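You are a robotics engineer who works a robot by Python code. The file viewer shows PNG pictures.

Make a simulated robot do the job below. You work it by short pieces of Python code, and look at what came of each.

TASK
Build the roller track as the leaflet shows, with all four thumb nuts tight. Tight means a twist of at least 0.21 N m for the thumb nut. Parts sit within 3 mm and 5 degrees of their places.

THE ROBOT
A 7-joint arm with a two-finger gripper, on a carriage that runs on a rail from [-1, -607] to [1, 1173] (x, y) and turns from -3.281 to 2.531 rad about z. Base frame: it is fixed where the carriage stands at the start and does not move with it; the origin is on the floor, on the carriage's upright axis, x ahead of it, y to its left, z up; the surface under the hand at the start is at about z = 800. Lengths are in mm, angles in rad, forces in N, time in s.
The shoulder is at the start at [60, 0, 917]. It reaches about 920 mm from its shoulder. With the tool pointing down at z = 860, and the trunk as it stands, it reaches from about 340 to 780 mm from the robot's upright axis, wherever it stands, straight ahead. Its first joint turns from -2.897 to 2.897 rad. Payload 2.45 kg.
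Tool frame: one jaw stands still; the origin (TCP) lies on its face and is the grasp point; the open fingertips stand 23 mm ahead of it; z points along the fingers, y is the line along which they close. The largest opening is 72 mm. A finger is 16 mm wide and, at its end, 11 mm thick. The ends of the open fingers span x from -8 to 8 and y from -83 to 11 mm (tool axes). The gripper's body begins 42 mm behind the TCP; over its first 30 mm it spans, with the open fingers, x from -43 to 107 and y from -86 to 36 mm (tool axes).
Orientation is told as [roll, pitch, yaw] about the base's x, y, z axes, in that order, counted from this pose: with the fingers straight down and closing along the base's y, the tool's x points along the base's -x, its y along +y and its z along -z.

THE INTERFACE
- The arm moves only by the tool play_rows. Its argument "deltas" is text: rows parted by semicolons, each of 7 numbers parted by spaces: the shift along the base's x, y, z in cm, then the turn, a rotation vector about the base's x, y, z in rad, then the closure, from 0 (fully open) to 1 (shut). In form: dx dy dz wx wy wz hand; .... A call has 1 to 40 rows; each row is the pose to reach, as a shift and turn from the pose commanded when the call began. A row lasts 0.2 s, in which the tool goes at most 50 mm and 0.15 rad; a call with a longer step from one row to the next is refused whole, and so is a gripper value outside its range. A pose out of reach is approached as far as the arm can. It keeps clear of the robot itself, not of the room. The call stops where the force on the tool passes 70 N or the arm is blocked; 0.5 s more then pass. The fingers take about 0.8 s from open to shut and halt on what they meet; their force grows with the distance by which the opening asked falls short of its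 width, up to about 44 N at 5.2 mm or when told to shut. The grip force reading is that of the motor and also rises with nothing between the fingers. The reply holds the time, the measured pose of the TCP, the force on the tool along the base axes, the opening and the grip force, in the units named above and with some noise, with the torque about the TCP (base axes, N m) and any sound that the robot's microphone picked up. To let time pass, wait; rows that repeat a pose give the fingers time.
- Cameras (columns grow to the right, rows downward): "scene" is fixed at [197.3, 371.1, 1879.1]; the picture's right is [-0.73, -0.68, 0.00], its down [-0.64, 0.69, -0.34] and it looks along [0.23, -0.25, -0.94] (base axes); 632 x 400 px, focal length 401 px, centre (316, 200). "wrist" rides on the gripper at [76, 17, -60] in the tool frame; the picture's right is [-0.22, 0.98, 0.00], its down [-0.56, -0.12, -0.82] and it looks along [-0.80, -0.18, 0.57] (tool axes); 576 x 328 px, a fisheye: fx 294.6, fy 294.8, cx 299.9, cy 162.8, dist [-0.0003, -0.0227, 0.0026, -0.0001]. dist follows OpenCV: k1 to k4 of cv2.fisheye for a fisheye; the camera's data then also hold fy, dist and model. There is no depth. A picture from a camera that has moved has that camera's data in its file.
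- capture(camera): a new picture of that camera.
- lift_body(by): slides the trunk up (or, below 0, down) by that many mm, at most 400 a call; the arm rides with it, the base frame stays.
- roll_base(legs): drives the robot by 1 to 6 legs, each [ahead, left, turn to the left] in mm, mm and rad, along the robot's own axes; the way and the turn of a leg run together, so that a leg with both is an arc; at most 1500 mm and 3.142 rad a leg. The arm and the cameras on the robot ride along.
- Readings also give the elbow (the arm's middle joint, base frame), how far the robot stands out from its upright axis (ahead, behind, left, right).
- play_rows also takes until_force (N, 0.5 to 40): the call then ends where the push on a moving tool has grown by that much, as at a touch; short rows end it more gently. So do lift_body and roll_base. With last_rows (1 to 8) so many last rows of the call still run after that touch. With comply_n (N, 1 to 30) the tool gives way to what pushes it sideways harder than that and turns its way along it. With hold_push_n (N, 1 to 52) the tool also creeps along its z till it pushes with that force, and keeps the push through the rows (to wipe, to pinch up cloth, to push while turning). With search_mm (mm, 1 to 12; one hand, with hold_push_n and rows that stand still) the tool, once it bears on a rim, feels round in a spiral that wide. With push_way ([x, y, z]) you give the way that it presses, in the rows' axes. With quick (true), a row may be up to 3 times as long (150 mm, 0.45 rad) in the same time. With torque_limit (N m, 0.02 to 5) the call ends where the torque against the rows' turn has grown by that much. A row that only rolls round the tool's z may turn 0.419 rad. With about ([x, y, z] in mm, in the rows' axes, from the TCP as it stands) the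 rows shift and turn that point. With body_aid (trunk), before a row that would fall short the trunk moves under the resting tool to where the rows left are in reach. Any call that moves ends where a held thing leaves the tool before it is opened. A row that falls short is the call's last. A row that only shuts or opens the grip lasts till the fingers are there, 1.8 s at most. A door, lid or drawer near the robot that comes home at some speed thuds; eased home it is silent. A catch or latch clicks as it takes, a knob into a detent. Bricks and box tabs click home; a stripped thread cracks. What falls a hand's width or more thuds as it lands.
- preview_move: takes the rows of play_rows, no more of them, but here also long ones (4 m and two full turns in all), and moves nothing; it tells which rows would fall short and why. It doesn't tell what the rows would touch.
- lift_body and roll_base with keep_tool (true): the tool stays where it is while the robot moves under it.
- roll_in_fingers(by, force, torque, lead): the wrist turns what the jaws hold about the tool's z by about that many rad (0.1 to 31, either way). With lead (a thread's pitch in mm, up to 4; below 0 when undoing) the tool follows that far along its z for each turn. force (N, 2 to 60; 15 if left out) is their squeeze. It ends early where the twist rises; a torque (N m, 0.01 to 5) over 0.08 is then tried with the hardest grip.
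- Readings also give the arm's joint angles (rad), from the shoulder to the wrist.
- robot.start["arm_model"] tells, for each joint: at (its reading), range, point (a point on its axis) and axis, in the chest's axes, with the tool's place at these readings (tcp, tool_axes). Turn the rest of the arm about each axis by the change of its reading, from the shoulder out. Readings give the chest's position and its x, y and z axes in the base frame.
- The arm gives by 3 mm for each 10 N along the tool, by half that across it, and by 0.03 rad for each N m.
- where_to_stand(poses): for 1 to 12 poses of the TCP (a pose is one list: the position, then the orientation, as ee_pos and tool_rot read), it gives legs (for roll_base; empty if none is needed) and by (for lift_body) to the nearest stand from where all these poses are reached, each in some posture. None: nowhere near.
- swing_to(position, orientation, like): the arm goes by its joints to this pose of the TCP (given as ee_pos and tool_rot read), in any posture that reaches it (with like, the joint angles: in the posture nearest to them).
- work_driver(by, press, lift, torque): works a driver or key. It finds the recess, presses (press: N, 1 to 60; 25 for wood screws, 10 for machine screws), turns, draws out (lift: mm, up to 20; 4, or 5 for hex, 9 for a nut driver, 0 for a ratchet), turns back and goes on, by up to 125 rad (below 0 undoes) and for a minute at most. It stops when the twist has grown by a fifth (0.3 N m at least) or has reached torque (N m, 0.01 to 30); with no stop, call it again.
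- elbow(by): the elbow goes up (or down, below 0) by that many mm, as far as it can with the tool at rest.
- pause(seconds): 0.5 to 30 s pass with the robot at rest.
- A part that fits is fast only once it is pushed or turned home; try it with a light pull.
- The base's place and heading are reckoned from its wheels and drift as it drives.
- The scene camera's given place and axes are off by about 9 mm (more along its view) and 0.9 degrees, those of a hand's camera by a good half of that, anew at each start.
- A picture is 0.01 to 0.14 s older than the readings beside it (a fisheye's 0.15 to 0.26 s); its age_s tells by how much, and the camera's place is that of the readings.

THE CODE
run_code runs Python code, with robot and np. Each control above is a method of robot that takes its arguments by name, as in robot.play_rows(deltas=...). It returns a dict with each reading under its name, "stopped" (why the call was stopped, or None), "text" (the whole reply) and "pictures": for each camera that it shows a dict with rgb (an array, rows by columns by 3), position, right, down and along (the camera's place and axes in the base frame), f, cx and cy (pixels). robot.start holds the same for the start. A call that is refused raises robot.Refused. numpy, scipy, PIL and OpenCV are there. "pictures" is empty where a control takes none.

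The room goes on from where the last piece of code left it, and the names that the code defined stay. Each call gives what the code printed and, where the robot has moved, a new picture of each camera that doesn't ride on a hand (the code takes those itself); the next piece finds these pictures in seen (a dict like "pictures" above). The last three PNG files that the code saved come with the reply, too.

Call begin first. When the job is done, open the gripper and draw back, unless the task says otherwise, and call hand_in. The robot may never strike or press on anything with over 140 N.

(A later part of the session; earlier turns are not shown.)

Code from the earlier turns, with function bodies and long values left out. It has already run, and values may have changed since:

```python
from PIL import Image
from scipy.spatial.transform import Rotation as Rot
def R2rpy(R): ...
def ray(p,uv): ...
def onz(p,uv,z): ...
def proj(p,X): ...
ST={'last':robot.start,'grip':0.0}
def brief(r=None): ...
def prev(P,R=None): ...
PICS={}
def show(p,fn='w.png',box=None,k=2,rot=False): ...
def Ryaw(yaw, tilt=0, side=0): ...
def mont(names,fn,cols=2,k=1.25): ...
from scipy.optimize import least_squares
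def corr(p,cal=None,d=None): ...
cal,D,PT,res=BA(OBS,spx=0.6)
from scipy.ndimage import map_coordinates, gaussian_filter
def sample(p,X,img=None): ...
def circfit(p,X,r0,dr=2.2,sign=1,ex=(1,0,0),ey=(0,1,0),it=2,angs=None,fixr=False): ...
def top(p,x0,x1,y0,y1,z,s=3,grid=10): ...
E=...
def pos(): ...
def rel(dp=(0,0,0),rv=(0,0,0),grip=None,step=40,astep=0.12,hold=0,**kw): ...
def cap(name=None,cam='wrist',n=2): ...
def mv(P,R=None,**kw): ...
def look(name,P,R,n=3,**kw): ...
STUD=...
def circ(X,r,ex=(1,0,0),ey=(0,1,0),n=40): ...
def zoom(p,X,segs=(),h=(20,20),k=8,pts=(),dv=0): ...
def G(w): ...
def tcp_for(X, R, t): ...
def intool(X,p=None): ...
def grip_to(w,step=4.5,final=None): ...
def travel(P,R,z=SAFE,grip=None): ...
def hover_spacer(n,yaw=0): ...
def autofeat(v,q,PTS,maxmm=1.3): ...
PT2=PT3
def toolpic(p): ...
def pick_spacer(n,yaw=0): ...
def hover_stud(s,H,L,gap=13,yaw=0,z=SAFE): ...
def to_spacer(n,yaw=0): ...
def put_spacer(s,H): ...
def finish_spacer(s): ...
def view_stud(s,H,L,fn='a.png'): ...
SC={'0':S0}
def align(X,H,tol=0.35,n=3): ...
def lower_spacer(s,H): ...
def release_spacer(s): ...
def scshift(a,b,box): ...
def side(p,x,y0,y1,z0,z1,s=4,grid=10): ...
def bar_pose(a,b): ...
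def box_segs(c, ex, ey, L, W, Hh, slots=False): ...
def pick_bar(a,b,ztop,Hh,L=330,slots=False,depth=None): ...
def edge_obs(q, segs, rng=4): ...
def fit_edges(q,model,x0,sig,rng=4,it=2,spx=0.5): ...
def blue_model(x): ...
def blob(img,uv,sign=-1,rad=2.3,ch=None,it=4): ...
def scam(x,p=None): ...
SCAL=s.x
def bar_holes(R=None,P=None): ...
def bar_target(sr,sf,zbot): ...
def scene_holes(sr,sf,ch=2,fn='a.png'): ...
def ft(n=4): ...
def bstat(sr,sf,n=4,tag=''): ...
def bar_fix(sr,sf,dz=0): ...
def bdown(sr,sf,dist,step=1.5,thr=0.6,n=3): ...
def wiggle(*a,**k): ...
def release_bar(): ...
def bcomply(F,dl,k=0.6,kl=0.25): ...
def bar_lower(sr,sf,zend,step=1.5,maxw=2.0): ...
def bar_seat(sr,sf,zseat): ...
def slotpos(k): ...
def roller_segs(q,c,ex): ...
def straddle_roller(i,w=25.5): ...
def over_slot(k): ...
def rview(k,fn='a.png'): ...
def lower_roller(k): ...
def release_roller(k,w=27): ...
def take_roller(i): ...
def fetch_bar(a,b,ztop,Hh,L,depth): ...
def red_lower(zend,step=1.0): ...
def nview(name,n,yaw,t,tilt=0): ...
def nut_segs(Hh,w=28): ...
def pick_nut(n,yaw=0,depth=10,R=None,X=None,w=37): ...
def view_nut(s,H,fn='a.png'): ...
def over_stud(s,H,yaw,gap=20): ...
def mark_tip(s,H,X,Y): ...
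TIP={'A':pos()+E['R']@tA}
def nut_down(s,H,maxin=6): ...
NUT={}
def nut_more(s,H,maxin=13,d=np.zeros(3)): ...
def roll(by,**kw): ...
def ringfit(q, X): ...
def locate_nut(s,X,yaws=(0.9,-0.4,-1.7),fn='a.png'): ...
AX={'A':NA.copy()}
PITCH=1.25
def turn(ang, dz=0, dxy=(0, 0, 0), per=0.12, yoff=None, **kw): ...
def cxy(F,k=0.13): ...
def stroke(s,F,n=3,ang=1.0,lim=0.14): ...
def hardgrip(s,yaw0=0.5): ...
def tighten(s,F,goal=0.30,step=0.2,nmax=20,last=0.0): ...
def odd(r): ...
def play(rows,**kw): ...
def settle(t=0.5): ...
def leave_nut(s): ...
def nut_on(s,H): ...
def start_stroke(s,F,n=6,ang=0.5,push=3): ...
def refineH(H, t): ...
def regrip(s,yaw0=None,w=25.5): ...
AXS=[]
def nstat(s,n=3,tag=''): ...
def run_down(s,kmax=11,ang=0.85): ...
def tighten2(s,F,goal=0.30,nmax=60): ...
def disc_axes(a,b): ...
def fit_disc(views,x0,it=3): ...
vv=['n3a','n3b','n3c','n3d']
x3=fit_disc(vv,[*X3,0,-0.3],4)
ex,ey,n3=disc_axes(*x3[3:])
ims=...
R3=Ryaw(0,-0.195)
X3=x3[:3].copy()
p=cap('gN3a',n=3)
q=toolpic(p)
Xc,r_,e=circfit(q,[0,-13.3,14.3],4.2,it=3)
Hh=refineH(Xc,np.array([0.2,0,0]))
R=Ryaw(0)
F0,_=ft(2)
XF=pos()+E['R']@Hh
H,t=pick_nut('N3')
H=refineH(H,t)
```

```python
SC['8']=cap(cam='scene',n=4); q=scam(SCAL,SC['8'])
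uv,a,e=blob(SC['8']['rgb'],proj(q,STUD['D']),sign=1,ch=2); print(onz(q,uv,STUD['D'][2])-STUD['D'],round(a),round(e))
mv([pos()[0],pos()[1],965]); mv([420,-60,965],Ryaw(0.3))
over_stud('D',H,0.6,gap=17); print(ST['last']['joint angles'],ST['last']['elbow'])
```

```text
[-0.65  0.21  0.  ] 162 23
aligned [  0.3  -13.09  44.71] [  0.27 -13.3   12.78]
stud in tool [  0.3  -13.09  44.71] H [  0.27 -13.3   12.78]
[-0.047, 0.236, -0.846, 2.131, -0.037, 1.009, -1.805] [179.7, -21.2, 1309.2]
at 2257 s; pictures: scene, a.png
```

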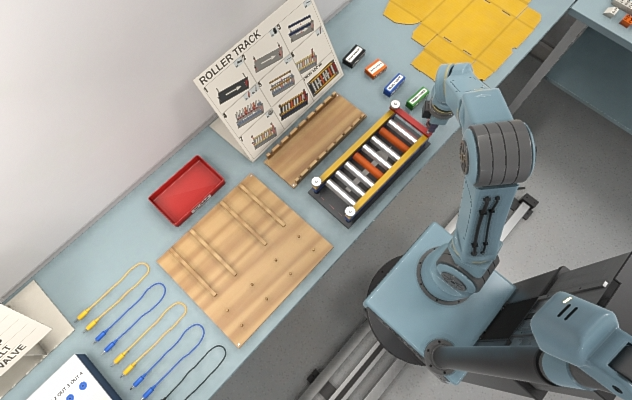

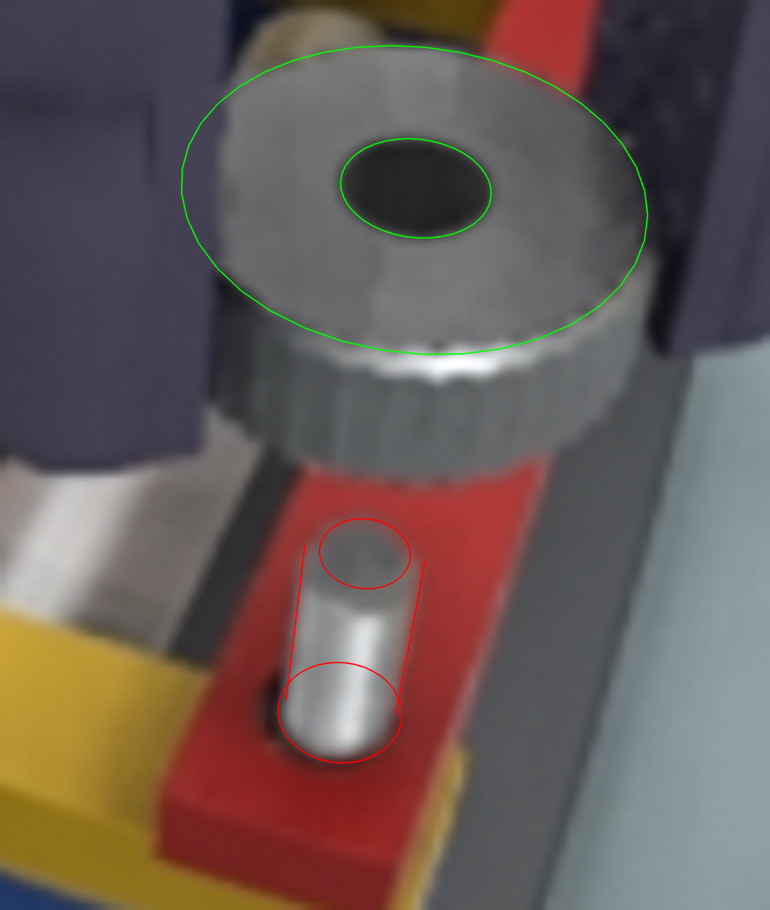

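```python
TIP['D']=pos()+E['R']@mark_tip('D',H,360,556); print(TIP['D']-STUD['D'])
AXS.clear()
F=nut_on('D',H); hit=start_stroke('D',F,5); print(hit,ST['last']['joint angles'],ST['last']['elbow']); print(np.array(AXS)-AX['D'])
assert not hit
AX['D'][:2]=np.mean(AXS,0)[:2]
run_down('D')
```

```text
[-0.22  0.04 -0.  ]
aligned [  0.51 -13.39  30.21] [  0.27 -13.3   12.78]
in -1.7 [ 0.36 -0.14] F [-0.15 -0.09  0.12]
in -0.4 [0.67 0.02] F [ 0.04 -0.05  0.21]
in 0.4 [0.85 0.12] F [-0.08 -0.19 -0.2 ]
in 0.9 [0.56 0.41] F [-0.22  0.1  -0.  ]
in 1.5 [0.42 0.29] F [-0.28 -0.32  0.07]
in 1.9 [0.33 0.23] F [-0.11 -0.06  0.  ]
in 2.6 [0.67 0.25] F [-0.17 -0.23  0.27]
in 4.6 [0.42 0.32] F [ 0.16 -0.28  0.12]
in 6.1 [0.33 0.33] F [-0.03 -0.06 -0.26]
in 8.2 [0.4  0.68] F [-0.13  0.07  0.17]
in 10.2 [0.12 0.46] F [-0.1  -0.11 -0.11]
in 11.8 [-0.07  0.27] F [0.08 0.04 0.03]
in 12.7 [0.09 0.4 ] F [-0.47 -0.28  0.04]
in 13.6 [-0.1   0.68] F [ 0.59 -0.21 -1.36]
in 14.2 [-0.22  0.88] F [ 0.52 -0.61 -2.03]
in 14.6 [-0.31  1.  ] F [-0.05  0.18  0.57]
in 14.9 [-0.37  1.08] F [0.23 0.25 3.5 ]
 yaw 0.10 nut in tool [  0.3  -12.41  13.56] F [ 0.25 -1.96  3.6 ] twist 0.028 w 26.3 gf 43.2
 yaw -0.40 nut in tool [  0.68 -11.89  13.08] F [-0.29 -0.93  3.91] twist -0.003 w 26.3 gf 42.8
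 yaw -0.90 nut in tool [  0.17 -12.56  13.75] F [-0.38  0.12  3.88] twist 0.038 w 26.3 gf 42.7
 yaw -1.40 nut in tool [  0.44 -12.67  13.74] F [-1.32 -0.19  3.53] twist 0.019 w 26.3 gf 42.9
 yaw -1.90 nut in tool [  0.73 -13.23  13.35] F [ 0.03 -0.27  3.54] twist 0.005 w 26.3 gf 42.7
False [-0.318, 0.747, -1.461, 2.101, 0.476, 1.321, -0.033] [338.6, 50.8, 1212.1]
[[ 0.42 -1.11  0.  ]
 [ 0.05 -1.66  0.  ]
 [-0.5  -0.54  0.  ]
 [-0.7  -0.56  0.  ]
 [-0.26 -0.73  0.  ]]
end yaw -1.90 nut in tool [ -0.2  -13.11  13.35] F [ 0.06 -0.03  3.73] twist 0.013 w 26.3 gf 42.5
shut yaw 0.60 nut in tool [  0.   -14.42  11.79] F [ 0.58 -0.56  0.75] twist -0.014 w 27.1 gf 11.9
elbow [203.3, -29.5, 1295.7]
push yaw 0.60 nut in tool [  0.02 -14.5   11.47] F [ 0.74 -0.99  0.36] twist 0.018 w 27.1 gf 11.8
 yaw -0.25 nut in tool [ -0.34 -13.82  11.6 ] F [-1.3  -0.3   3.51] twist 0.015 w 27.1 gf 11.9
 yaw -1.10 nut in tool [ -1.05 -13.78  11.92] F [1.36 2.21 0.43] twist 0.012 w 26.7 gf 11.7
 yaw -1.95 nut in tool [ -0.88 -13.91  11.46] F [-1.07  2.51  0.5 ] twist 0.000 w 26.7 gf 11.9
end yaw -1.95 nut in tool [ -0.88 -13.91  11.46] F [-0.81  2.66  0.87] twist 0.013 w 26.7 gf 11.4
shut yaw 0.60 nut in tool [  0.   -14.22  11.1 ] F [ 0.24 -0.31  0.64] twist 0.023 w 27.2 gf 16.5
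elbow [202.5, -30.3, 1300.3]
 yaw -0.25 nut in tool [ -0.96 -14.03  10.6 ] F [-2.16  2.06  0.42] twist 0.019 w 27.2 gf 15.6
 yaw -1.10 nut in tool [ -1.33 -14.17  10.43] F [-0.84  0.04  0.4 ] twist -0.026 w 27.2 gf 15.6
 yaw -1.95 nut in tool [ -1.06 -13.21  10.81] F [-1.08  2.41  0.56] twist 0.044 w 27.2 gf 16.2
end yaw -1.95 nut in tool [ -1.06 -13.21  10.81] F [-1.35  2.54  0.45] twist 0.019 w 27.2 gf 16.0
shut yaw 0.60 nut in tool [ -0.42 -13.86  10.71] F [ 0.54 -0.96  0.29] twist -0.005 w 27.1 gf 15.6
elbow [203.6, -30.3, 1297.0]
 yaw -0.25 nut in tool [ -0.13 -13.89  10.27] F [-2.26  2.22  0.76] twist 0.021 w 27.1 gf 15.2
 yaw -1.10 nut in tool [ -0.8  -13.9   10.05] F [1.37 1.83 0.86] twist 0.017 w 27.1 gf 15.8
 yaw -1.95 nut in tool [ -0.78 -13.72  10.14] F [1.61 3.38 0.45] twist 0.005 w 27.1 gf 15.8
end yaw -1.95 nut in tool [ -0.78 -13.72  10.14] F [1.31 3.52 0.73] twist 0.025 w 27.1 gf 15.6
shut yaw 0.60 nut in tool [  0.15 -14.2    9.26] F [-2.18  1.91  0.44] twist 0.018 w 27.2 gf 15.2
eased yaw 0.60 nut in tool [  0.29 -14.38   9.19] F [-0.12  0.4   0.68] twist 0.002 w 27.2 gf 16.6
elbow [204.5, -28.5, 1301.4]
 yaw -0.25 nut in tool [  0.37 -14.1    9.48] F [-2.12 -0.01  0.49] twist -0.013 w 27.2 gf 15.3
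 yaw -1.10 nut in tool [ -0.51 -14.09   9.26] F [1.32 2.25 0.65] twist 0.043 w 27.2 gf 15.5
 yaw -1.95 nut in tool [ -0.85 -14.1    9.36] F [-0.03  0.57  0.6 ] twist -0.020 w 27.2 gf 15.9
end yaw -1.95 nut in tool [ -0.85 -14.1    9.36] F [0.11 0.15 0.53] twist -0.074 w 27.2 gf 15.3
shut yaw 0.60 nut in tool [ -0.09 -14.02   9.14] F [ 0.59 -1.14  0.66] twist 0.021 w 26.8 gf 15.5
elbow [204.5, -30.3, 1294.9]
 yaw -0.25 nut in tool [ -0.5  -13.29   8.67] F [0.85 2.27 0.49] twist -0.025 w 26.8 gf 15.2
 yaw -1.10 nut in tool [ -0.26 -14.01   9.02] F [-0.82 -0.2   0.57] twist -0.009 w 26.8 gf 15.4
 yaw -1.95 nut in tool [ -1.   -13.65   8.73] F [3.22 1.63 0.78] twist 0.036 w 26.8 gf 15.3
end yaw -1.95 nut in tool [ -1.   -13.65   8.73] F [3.16 1.26 0.68] twist -0.015 w 26.8 gf 14.8
shut yaw 0.60 nut in tool [  0.22 -14.06   9.08] F [ 0.33 -0.98  0.62] twist 0.017 w 26.6 gf 11.3
elbow [203.5, -29.8, 1298.2]
 yaw -0.25 nut in tool [ -0.43 -14.     9.2 ] F [ 0.72 -0.95  0.5 ] twist -0.015 w 26.6 gf 11.0
 yaw -1.10 nut in tool [ -0.28 -13.94   8.51] F [ 0.24 -1.3   0.98] twist -0.004 w 26.6 gf 10.8
 yaw -1.95 nut in tool [ -0.55 -13.44   8.61] F [-1.89  2.1   0.72] twist -0.015 w 26.6 gf 11.2
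end yaw -1.95 nut in tool [ -0.55 -13.44   8.61] F [-1.76  2.    0.58] twist 0.010 w 26.6 gf 11.2
shut yaw 0.60 nut in tool [ -0.11 -14.46   8.09] F [ 0.46 -1.21  0.67] twist 0.032 w 26.8 gf 11.9
elbow [204.6, -28.5, 1298.1]
 yaw -0.24 nut in tool [ -0.28 -13.52   7.01] F [0.78 2.25 0.55] twist -0.015 w 26.8 gf 11.6
 yaw -1.10 nut in tool [ -0.3  -13.39   7.62] F [1.49 2.71 0.48] twist 0.002 w 26.2 gf 12.3
 yaw -1.95 nut in tool [ -0.62 -13.8    7.13] F [-0.13  0.41  0.66] twist -0.022 w 26.8 gf 11.5
end yaw -1.95 nut in tool [ -0.62 -13.8    7.13] F [-0.21  0.44  0.6 ] twist -0.022 w 26.8 gf 12.0
shut yaw 0.60 nut in tool [ -0.31 -14.44   7.49] F [ 2.54 -3.1   0.52] twist -0.002 w 27.4 gf 11.3
eased yaw 0.60 nut in tool [ -0.04 -13.62   7.73] F [-0.03 -0.59  0.73] twist 0.028 w 26.9 gf 11.5
elbow [202.3, -31.0, 1295.7]
 yaw -0.25 nut in tool [ -0.01 -13.81   7.39] F [ 0.83 -0.17  0.75] twist -0.023 w 26.9 gf 11.8
 yaw -1.10 nut in tool [ -0.14 -13.7    7.41] F [1.86 2.13 0.53] twist -0.002 w 26.9 gf 11.3
 yaw -1.95 nut in tool [ -0.2  -13.85   7.16] F [ 1.75 -0.71  0.79] twist -0.032 w 26.9 gf 11.7
end yaw -1.95 nut in tool [ -0.2  -13.85   7.16] F [ 1.98 -0.74  0.75] twist -0.036 w 26.9 gf 11.1
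shut yaw 0.60 nut in tool [  0.44 -13.86   7.16] F [ 0.04 -0.06  0.71] twist -0.012 w 27.3 gf 15.3
elbow [204.4, -30.9, 1296.1]
 yaw -0.25 nut in tool [ -0.14 -13.92   6.48] F [0.9  0.34 0.9 ] twist 0.018 w 27.3 gf 15.0
 yaw -1.10 nut in tool [ -0.1  -14.07   6.09] F [-2.78  2.83  0.38] twist 0.051 w 27.3 gf 15.5
 yaw -1.95 nut in tool [ -0.67 -14.16   5.96] F [2.14 1.41 0.53] twist 0.027 w 27.3 gf 15.6
end yaw -1.95 nut in tool [ -0.67 -14.16   5.96] F [2.43 1.48 0.83] twist 0.085 w 27.3 gf 15.4
shut yaw 0.60 nut in tool [  0.19 -14.16   5.86] F [ 0.44 -0.67  0.53] twist -0.027 w 27.2 gf 16.4
elbow [204.1, -32.4, 1297.7]
stopped in row 4: the torque grew by the amount asked; the commanded pose is now the measured one
 yaw 0.31 nut in tool [  0.2  -13.63   6.48] F [ 0.01 -0.07  0.65] twist 0.034 w 26.7 gf 9.3
turned 26.300000000000015
at 2492 s; pictures: scene, a.png
```

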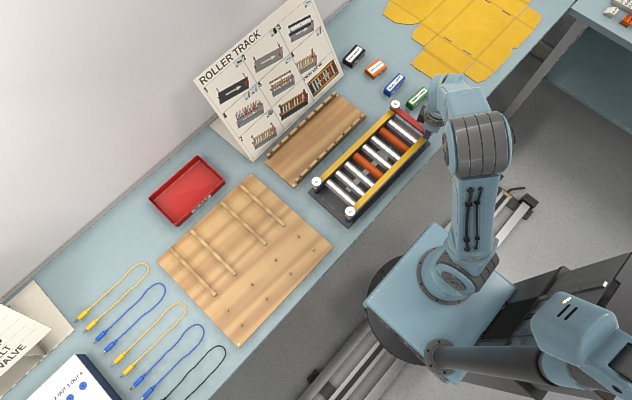

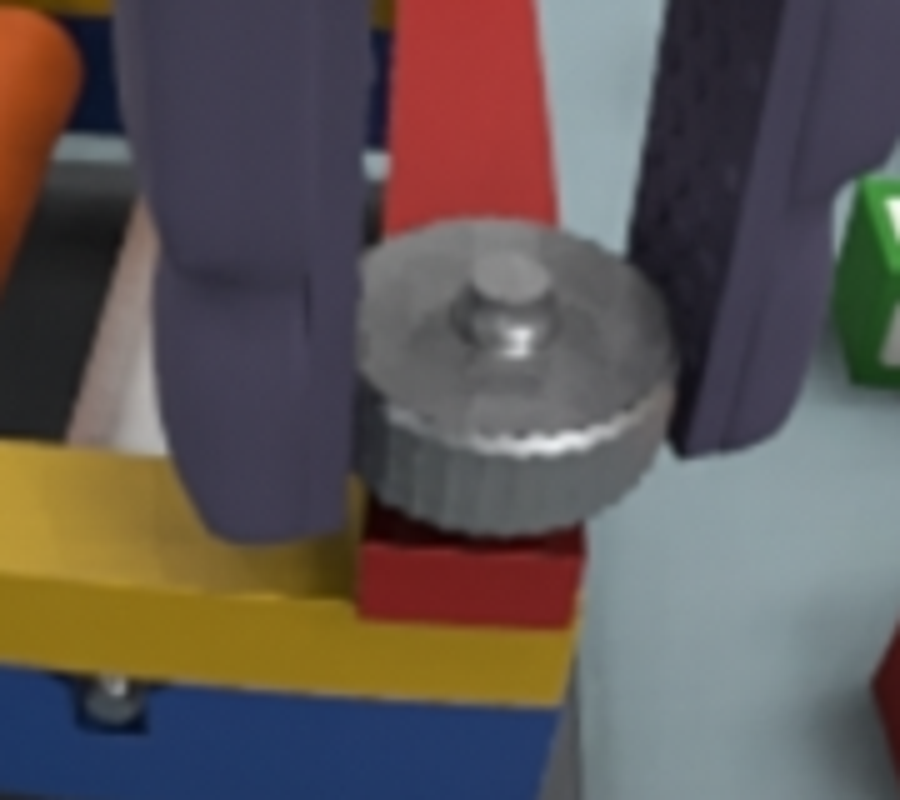

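```python
grip_to(35,40); rel(E['R']@np.array([0,1.0,0])+[0,0,1.0]); settle(); rel(E['R']@np.array([0,-1.0,0]))
F=hardgrip('D',0.6); ok=tighten2('D',F); print(ok); nstat('D',8)
```

```text
end yaw 0.31 nut in tool [  0.43 -13.73   7.37] F [-0.16 -0.09  0.62] twist 0.006 w 34.9 gf 0.1
shut yaw 0.60 nut in tool [  0.29 -14.24   7.19] F [ 0.84 -0.99  0.48] twist 0.017 w 27.2 gf 14.9
hard yaw 0.60 nut in tool [  0.29 -14.24   7.19] F [ 2.69 -3.31  0.62] twist -0.011 w 26.8 gf 42.3
hard yaw 0.60 nut in tool [  0.41 -13.76   7.39] F [ 0.03 -0.34  0.62] twist 0.016 w 26.8 gf 41.7
+0.12 yaw 0.49 nut in tool [  0.15 -13.69   7.43] F [0.78 0.35 0.62] twist 0.060 w 26.8 gf 42.0
+0.24 yaw 0.37 nut in tool [ -0.06 -13.9    7.33] F [2.23 1.1  0.67] twist 0.088 w 26.8 gf 42.0
+0.36 yaw 0.24 nut in tool [  0.14 -14.1    7.3 ] F [1.9  0.6  0.65] twist 0.072 w 26.8 gf 42.0
+0.48 yaw 0.13 nut in tool [  0.27 -14.05   7.41] F [1.73 0.2  0.52] twist 0.080 w 26.8 gf 41.9
+0.60 yaw 0.01 nut in tool [  0.31 -14.02   7.28] F [-0.57  2.58  0.59] twist 0.088 w 26.8 gf 41.6
+0.72 yaw -0.12 nut in tool [  0.02 -14.53   7.15] F [0.63 0.09 0.68] twist 0.073 w 26.8 gf 42.3
+0.84 yaw -0.23 nut in tool [ -0.18 -14.     7.2 ] F [0.97 0.32 0.59] twist 0.072 w 26.8 gf 41.4
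+0.96 yaw -0.35 nut in tool [  0.11 -14.15   7.11] F [-0.54  2.37  0.46] twist 0.099 w 26.8 gf 41.8
+1.01 yaw -0.40 nut in tool [  0.1  -13.96   7.16] F [ 0.24 -0.41  0.74] twist 0.103 w 26.8 gf 42.4
+1.06 yaw -0.45 nut in tool [ -0.01 -13.88   7.21] F [ 1.27 -0.73  0.54] twist 0.104 w 26.8 gf 41.1
+1.11 yaw -0.50 nut in tool [ -0.06 -14.12   7.46] F [ 1.11 -0.95  0.79] twist 0.117 w 26.8 gf 42.2
+1.16 yaw -0.55 nut in tool [ -0.13 -13.88   7.46] F [ 1.12 -0.81  0.71] twist 0.112 w 26.8 gf 41.9
+1.21 yaw -0.60 nut in tool [ -0.21 -13.69   7.42] F [ 0.91 -0.92  0.65] twist 0.104 w 26.8 gf 41.4
+1.26 yaw -0.65 nut in tool [ -0.17 -13.8    7.54] F [ 0.7  -0.57  0.89] twist 0.091 w 26.8 gf 41.3
+1.31 yaw -0.70 nut in tool [ -0.08 -13.65   7.54] F [-0.45 -0.63  0.42] twist 0.145 w 26.8 gf 41.6
+1.36 yaw -0.75 nut in tool [  0.07 -13.75   7.52] F [ 0.45 -1.06  0.71] twist 0.087 w 26.8 gf 42.1
+1.41 yaw -0.80 nut in tool [  0.04 -13.54   7.37] F [0.14 0.32 0.55] twist 0.105 w 26.8 gf 41.9
+1.46 yaw -0.85 nut in tool [ -0.16 -13.63   7.28] F [ 0.55 -0.64  0.52] twist 0.122 w 26.8 gf 41.6
+1.51 yaw -0.90 nut in tool [  0.16 -13.9    7.02] F [ 0.63 -0.74  0.61] twist 0.095 w 26.8 gf 41.5
+1.56 yaw -0.95 nut in tool [ -0.09 -13.97   7.14] F [-1.36  0.35  0.5 ] twist 0.130 w 26.8 gf 41.9
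+1.61 yaw -1.00 nut in tool [ -0.28 -14.19   7.22] F [ 0.19 -0.73  0.6 ] twist 0.126 w 26.8 gf 41.8
+1.66 yaw -1.05 nut in tool [ -0.63 -14.03   7.11] F [ 0.33 -1.07  0.56] twist 0.081 w 26.8 gf 41.5
+1.71 yaw -1.10 nut in tool [ -0.72 -14.21   7.  ] F [-1.96  0.42  0.46] twist 0.090 w 26.5 gf 41.1
+1.76 yaw -1.15 nut in tool [ -0.94 -13.94   6.91] F [ 0.05 -0.45  0.44] twist 0.103 w 26.5 gf 40.7
+1.81 yaw -1.20 nut in tool [ -0.59 -13.7    7.26] F [-0.03 -0.54  0.51] twist 0.044 w 26.5 gf 40.2
+1.86 yaw -1.25 nut in tool [ -0.58 -13.39   7.06] F [ 0.09 -0.93  0.71] twist 0.081 w 26.0 gf 39.7
+1.91 yaw -1.30 nut in tool [ -0.37 -13.39   7.23] F [-2.4   0.36  0.38] twist 0.099 w 26.0 gf 38.9
+1.96 yaw -1.36 nut in tool [ -0.43 -13.51   7.42] F [-0.08 -0.68  0.7 ] twist 0.122 w 26.0 gf 38.8
+2.01 yaw -1.40 nut in tool [ -0.49 -13.65   7.87] F [-0.09 -1.03  0.68] twist 0.140 w 26.0 gf 39.4
+2.06 yaw -1.45 nut in tool [ -0.35 -13.45   7.79] F [-0.03 -2.33  0.59] twist 0.128 w 26.0 gf 39.1
+2.11 yaw -1.50 nut in tool [ -0.22 -13.15   7.82] F [ 0.09 -0.73  0.68] twist 0.144 w 26.0 gf 39.3
+2.16 yaw -1.55 nut in tool [ -0.32 -13.4    7.53] F [2.78 0.2  0.96] twist 0.120 w 26.0 gf 39.1
+2.21 yaw -1.60 nut in tool [ -0.39 -13.64   7.46] F [-2.69  0.4   0.63] twist 0.158 w 26.0 gf 39.2
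+2.26 yaw -1.65 nut in tool [ -0.26 -13.51   7.14] F [-0.1  -0.16  0.78] twist 0.146 w 26.0 gf 39.8
+2.31 yaw -1.69 nut in tool [ -0.17 -13.33   7.04] F [2.32 0.69 0.83] twist 0.409 w 26.0 gf 39.8
True
 yaw -1.69 nut in tool [ -0.17 -13.33   7.04] F [2.5  0.74 0.72] twist 0.387 w 26.0 gf 39.5
at 2607 s; pictures: scene
```

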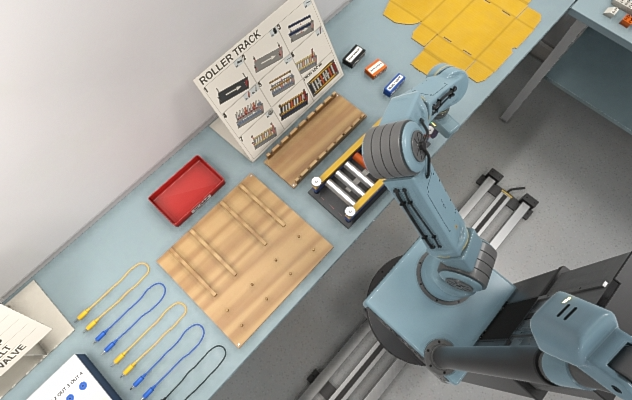

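```python
y0=R2rpy(E['R'])[2]; tot=0
for i in range(10):
    turn(-0.012,per=0.012); tot-=0.012
    F,tz=nstat('D',4,'%.3f (%.3f)'%(tot,y0-ST['last']['tool_rot'][2]))
    if tz<-0.17: break
```

```text
-0.012 (0.003) yaw -1.69 nut in tool [ -0.29 -13.22   7.01] F [ 0.35 -0.1   0.79] twist 0.030 w 26.0 gf 39.2
-0.024 (-0.003) yaw -1.69 nut in tool [ -0.64 -13.26   7.13] F [-0.24  0.45  0.72] twist -0.051 w 26.0 gf 39.4
-0.036 (-0.017) yaw -1.67 nut in tool [ -0.4  -13.32   7.14] F [-0.06  0.43  0.68] twist -0.056 w 26.0 gf 39.6
-0.048 (-0.026) yaw -1.66 nut in tool [ -0.15 -13.12   7.19] F [0.1  0.27 0.66] twist -0.055 w 26.0 gf 39.4
-0.060 (-0.041) yaw -1.65 nut in tool [ -0.17 -13.21   7.22] F [-0.01  0.72  0.71] twist -0.035 w 26.0 gf 38.7
-0.072 (-0.050) yaw -1.64 nut in tool [ -0.08 -12.7    7.22] F [0.02 0.55 0.73] twist -0.029 w 26.0 gf 39.7
-0.084 (-0.061) yaw -1.62 nut in tool [ -0.06 -12.48   7.26] F [-0.02  0.66  0.69] twist -0.045 w 26.0 gf 38.7
-0.096 (-0.072) yaw -1.61 nut in tool [  0.41 -12.33   7.54] F [-0.19  0.29  0.83] twist -0.045 w 26.0 gf 38.6
-0.108 (-0.086) yaw -1.60 nut in tool [  0.31 -12.47   7.42] F [ 2.53 -2.    0.76] twist -0.070 w 26.0 gf 38.8
-0.120 (-0.099) yaw -1.59 nut in tool [  0.17 -12.67   7.47] F [0.05 0.07 0.56] twist -0.053 w 26.0 gf 39.3
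at 2631 s; pictures: scene
```

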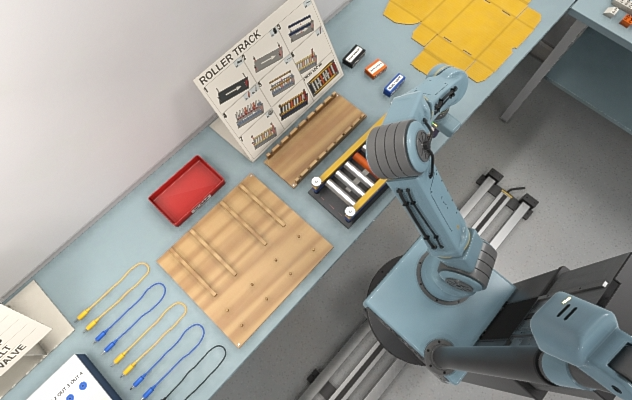

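```python
def tw(r):
    ab=E['R']@np.array([0,NUT['y'],0])/1000; return float(((np.array(r['torque'])-NUT['T0'])-np.cross(ab,np.array(r['force'])-NUT['F0']))[2])
def probe(ang,per,**kw):
    ya=ST['last']['tool_rot'][2]; t0=ST['last']['time_s']; r=turn(ang,-PITCH/6.283*ang,per=per,**kw); a=tw(r); st=r['stopped']; dt=r['time_s']-t0
    seq=[tw(settle()) for _ in range(4)]
    print('ang',ang,kw,'moved %.3f'%(ya-ST['last']['tool_rot'][2]),'at %.3f'%(y0-ST['last']['tool_rot'][2]),'dt %.1f'%dt,'now %.3f'%a,np.round(seq,3),'STOP' if st else '')
probe(-0.15,0.03,torque_limit=0.2)
probe(0.10,0.02)
probe(0.06,0.02)
```

```text
ang -0.15 {'torque_limit': 0.2} moved -0.022 at -0.125 dt 0.8 now 0.166 [0.1  0.13 0.14 0.1 ] STOP
ang 0.1 {} moved 0.104 at -0.021 dt 1.2 now 0.467 [0.29 0.18 0.13 0.1 ] 
ang 0.06 {} moved 0.046 at 0.025 dt 0.7 now 0.550 [0.56 0.48 0.47 0.5 ]
at 2640 s; pictures: scene
```

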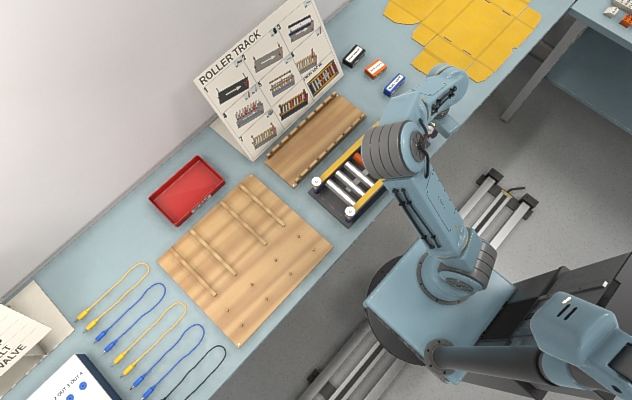

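```python
nstat('D',4)
leave_nut('D')
mv([pos()[0],pos()[1],975]); 
look('f0',[420,-150,1000],Ryaw(-1.57,0.35)); look('f1',[420,60,1000],Ryaw(-1.57,0.35))
look('f2',[430,-20,985],Ryaw(0,0.1)); look('f3',[430,-170,985],Ryaw(0,0.1))
mont(['f0','f1','f2','f3'],'a.png')
ims=[]
for s in 'ABCD':
    p=PICS['tight'+s]; ims.append(np.array(Image.fromarray(p['rgb']).crop((185,60,300,170)).resize((345,330),Image.BICUBIC))[::-1,::-1])
show(np.hstack(ims),'b.png',k=1)
```

```text
yaw -1.72 nut in tool [ -0.37 -13.41   7.76] F [-0.41 -0.63  0.53] twist 0.474 w 26.4 gf 39.9
at 2656 s; pictures: scene, c.png, a.png, b.png
```

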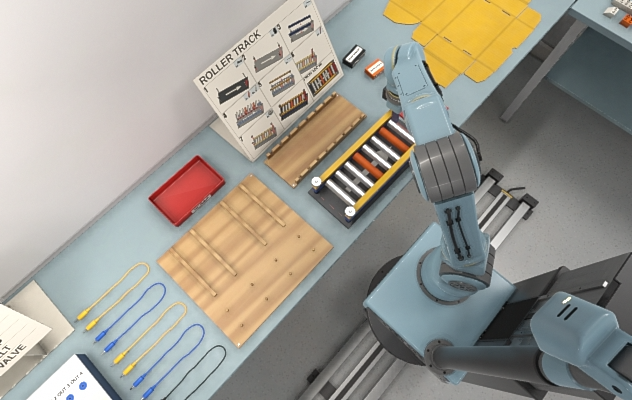

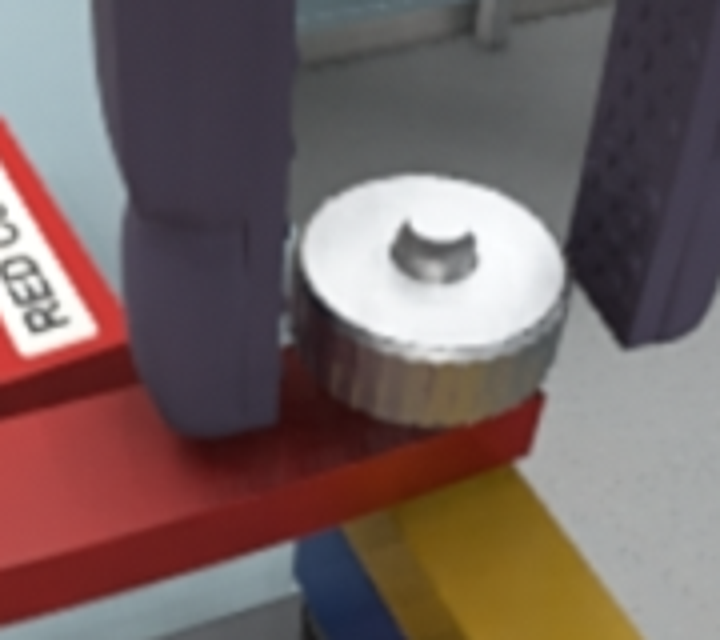

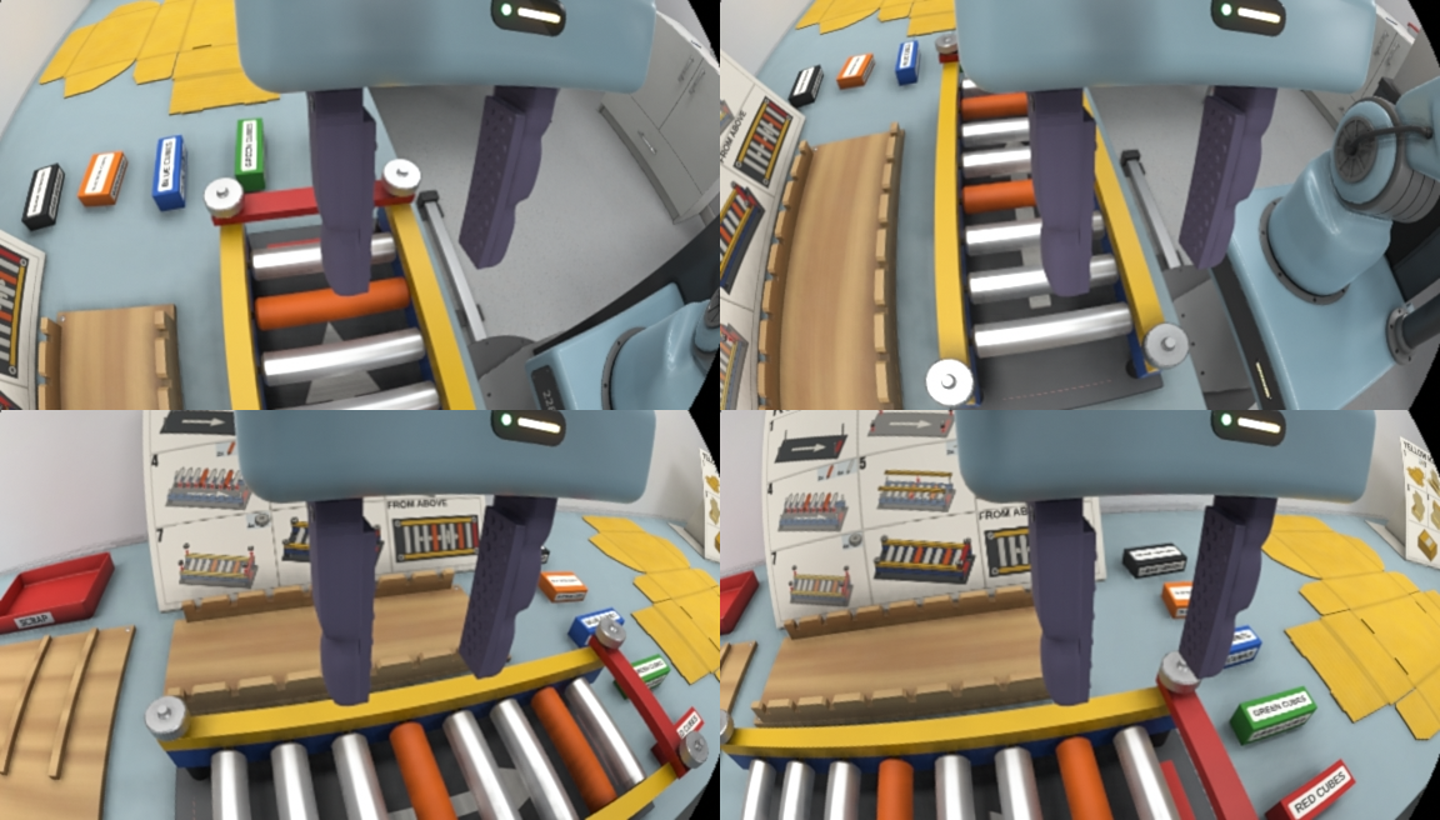

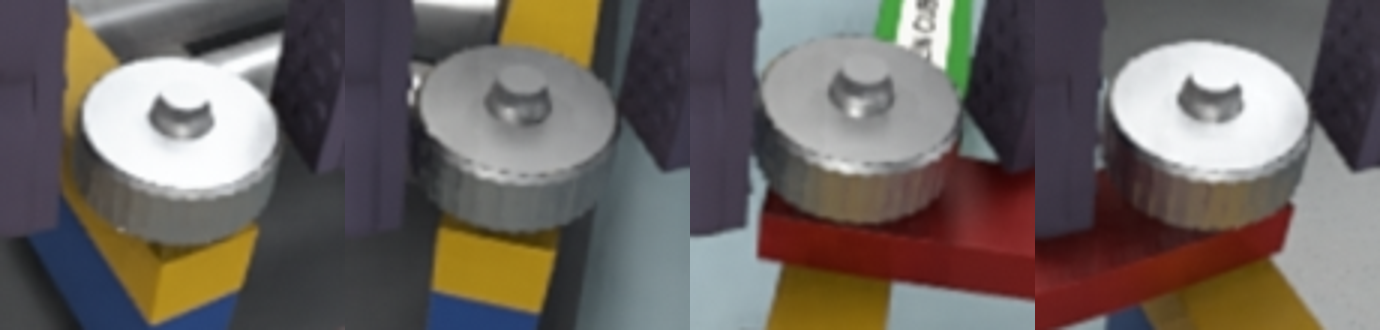

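```python
mv([430,180,985],Ryaw(-1.57),grip=0); look('f4',[395,165,870],Ryaw(-1.57,0))
show(PICS['f4'],'a.png',box=(120,40,480,250),k=3.5,rot=True)
mv([395,190,1000]); mv([330,300,1150],Ryaw(0)); settle(2); brief()
SC['end']=cap(cam='scene',n=4); q=scam(SCAL,SC['end'])
show(top(q,320,520,-290,120,860,3),'b.png',k=1)
d=np.abs(SC['end']['rgb'].astype(int)-SC['0']['rgb'].astype(int)).sum(2)
show(np.hstack([SC['end']['rgb'],np.repeat(np.clip(d*1.5,0,255).astype(np.uint8)[...,None],3,2)]),'c.png',k=1.2)
```

```text
t 2667.7 pos [328.9, 301.1, 1151.2] rot [0.0, 0.003, -0.001] F [0.0, 0.8, -0.5] T [0.02, 0.02, -0.01] w 72.2 gf 0.1 stop None
   > mean force: [-0.18, 0.17, -0.07]
at 2668 s; pictures: scene, a.png, b.png, c.png
```

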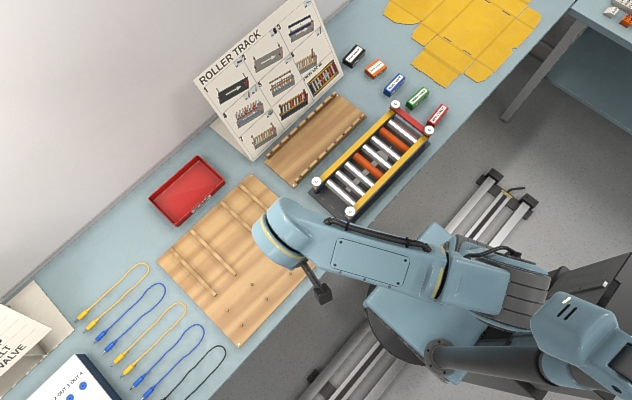

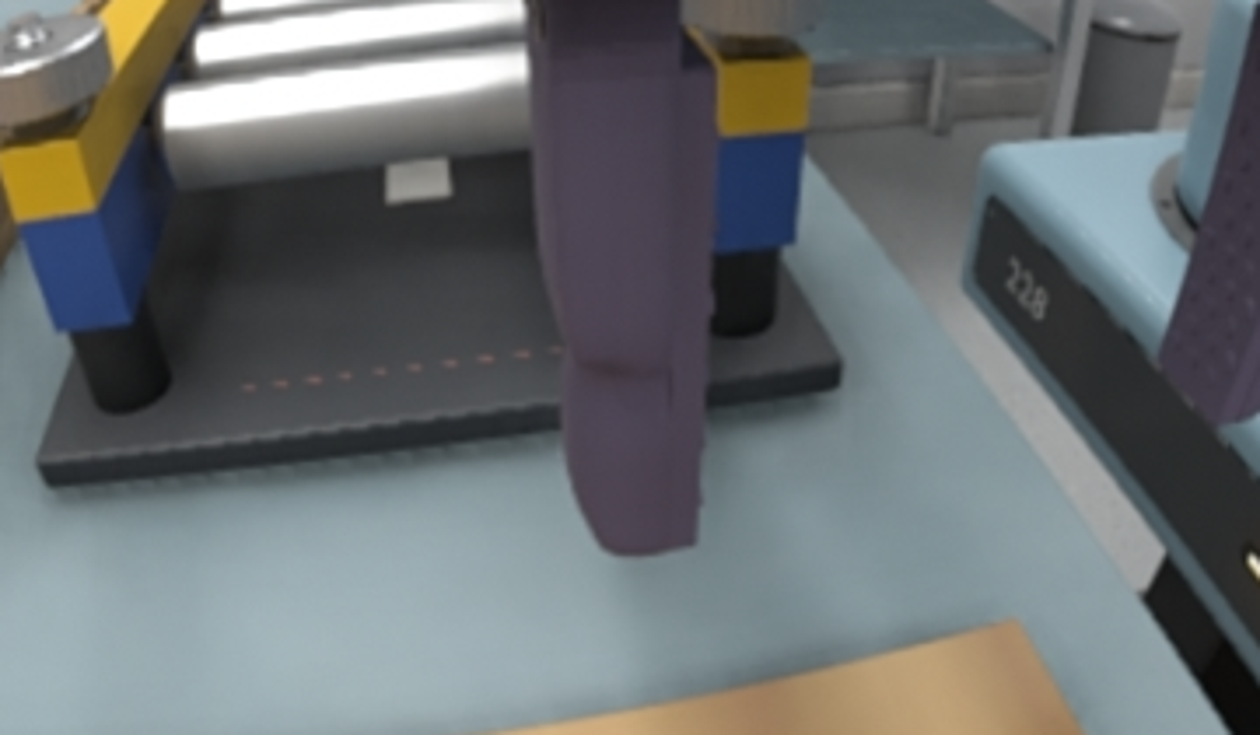

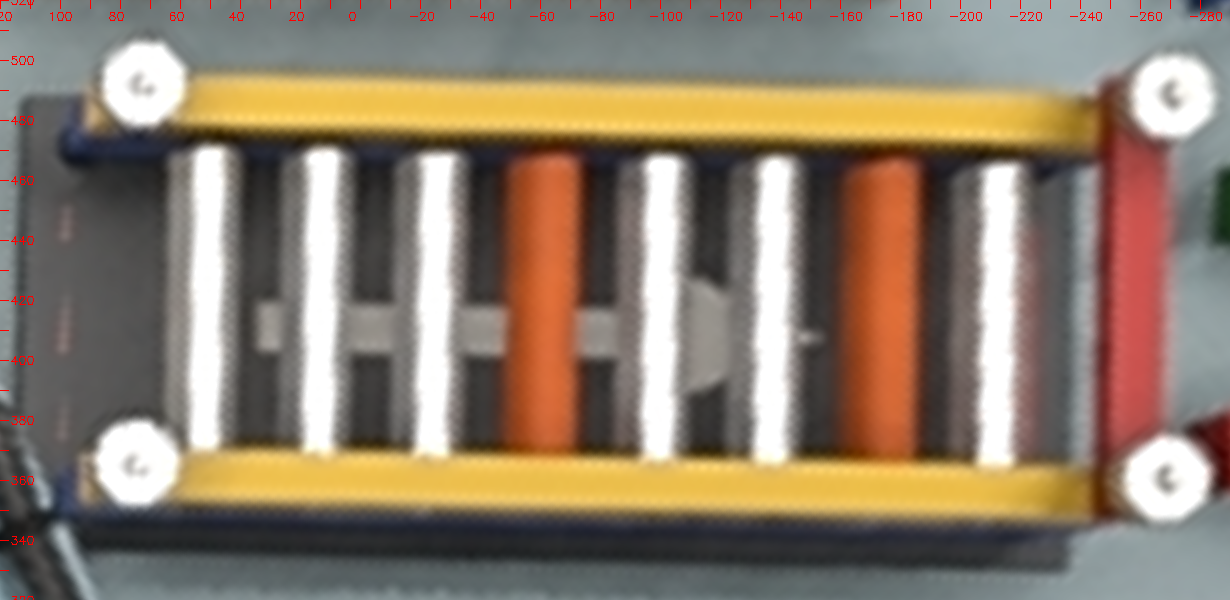

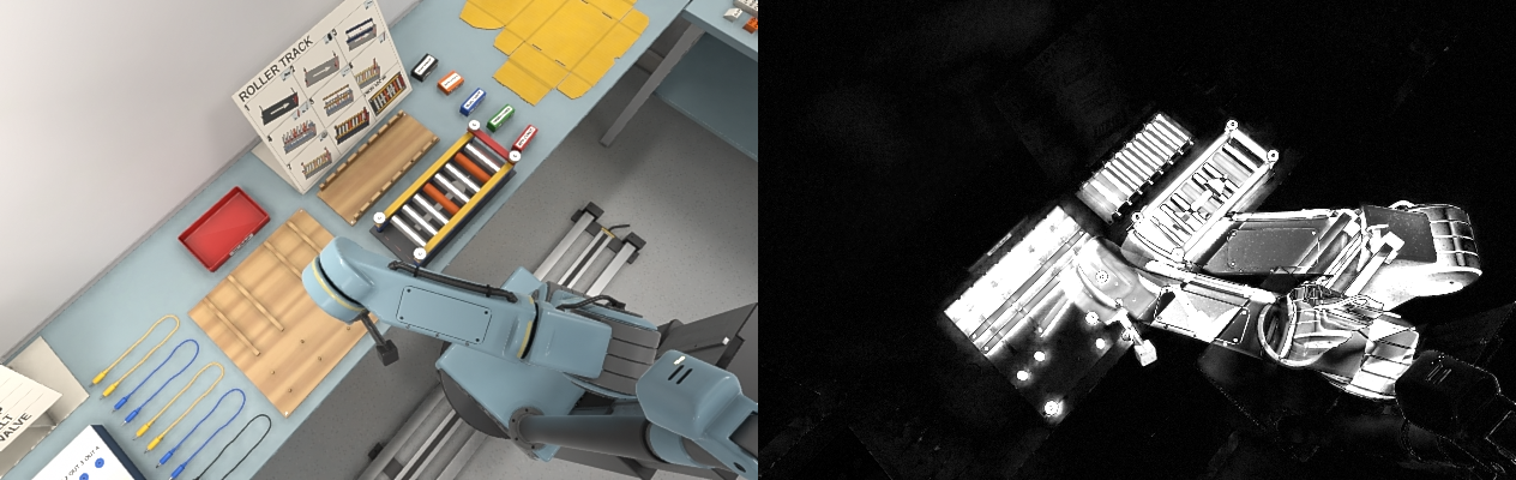

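Request:
hand_in()

```text
Handed in.
```

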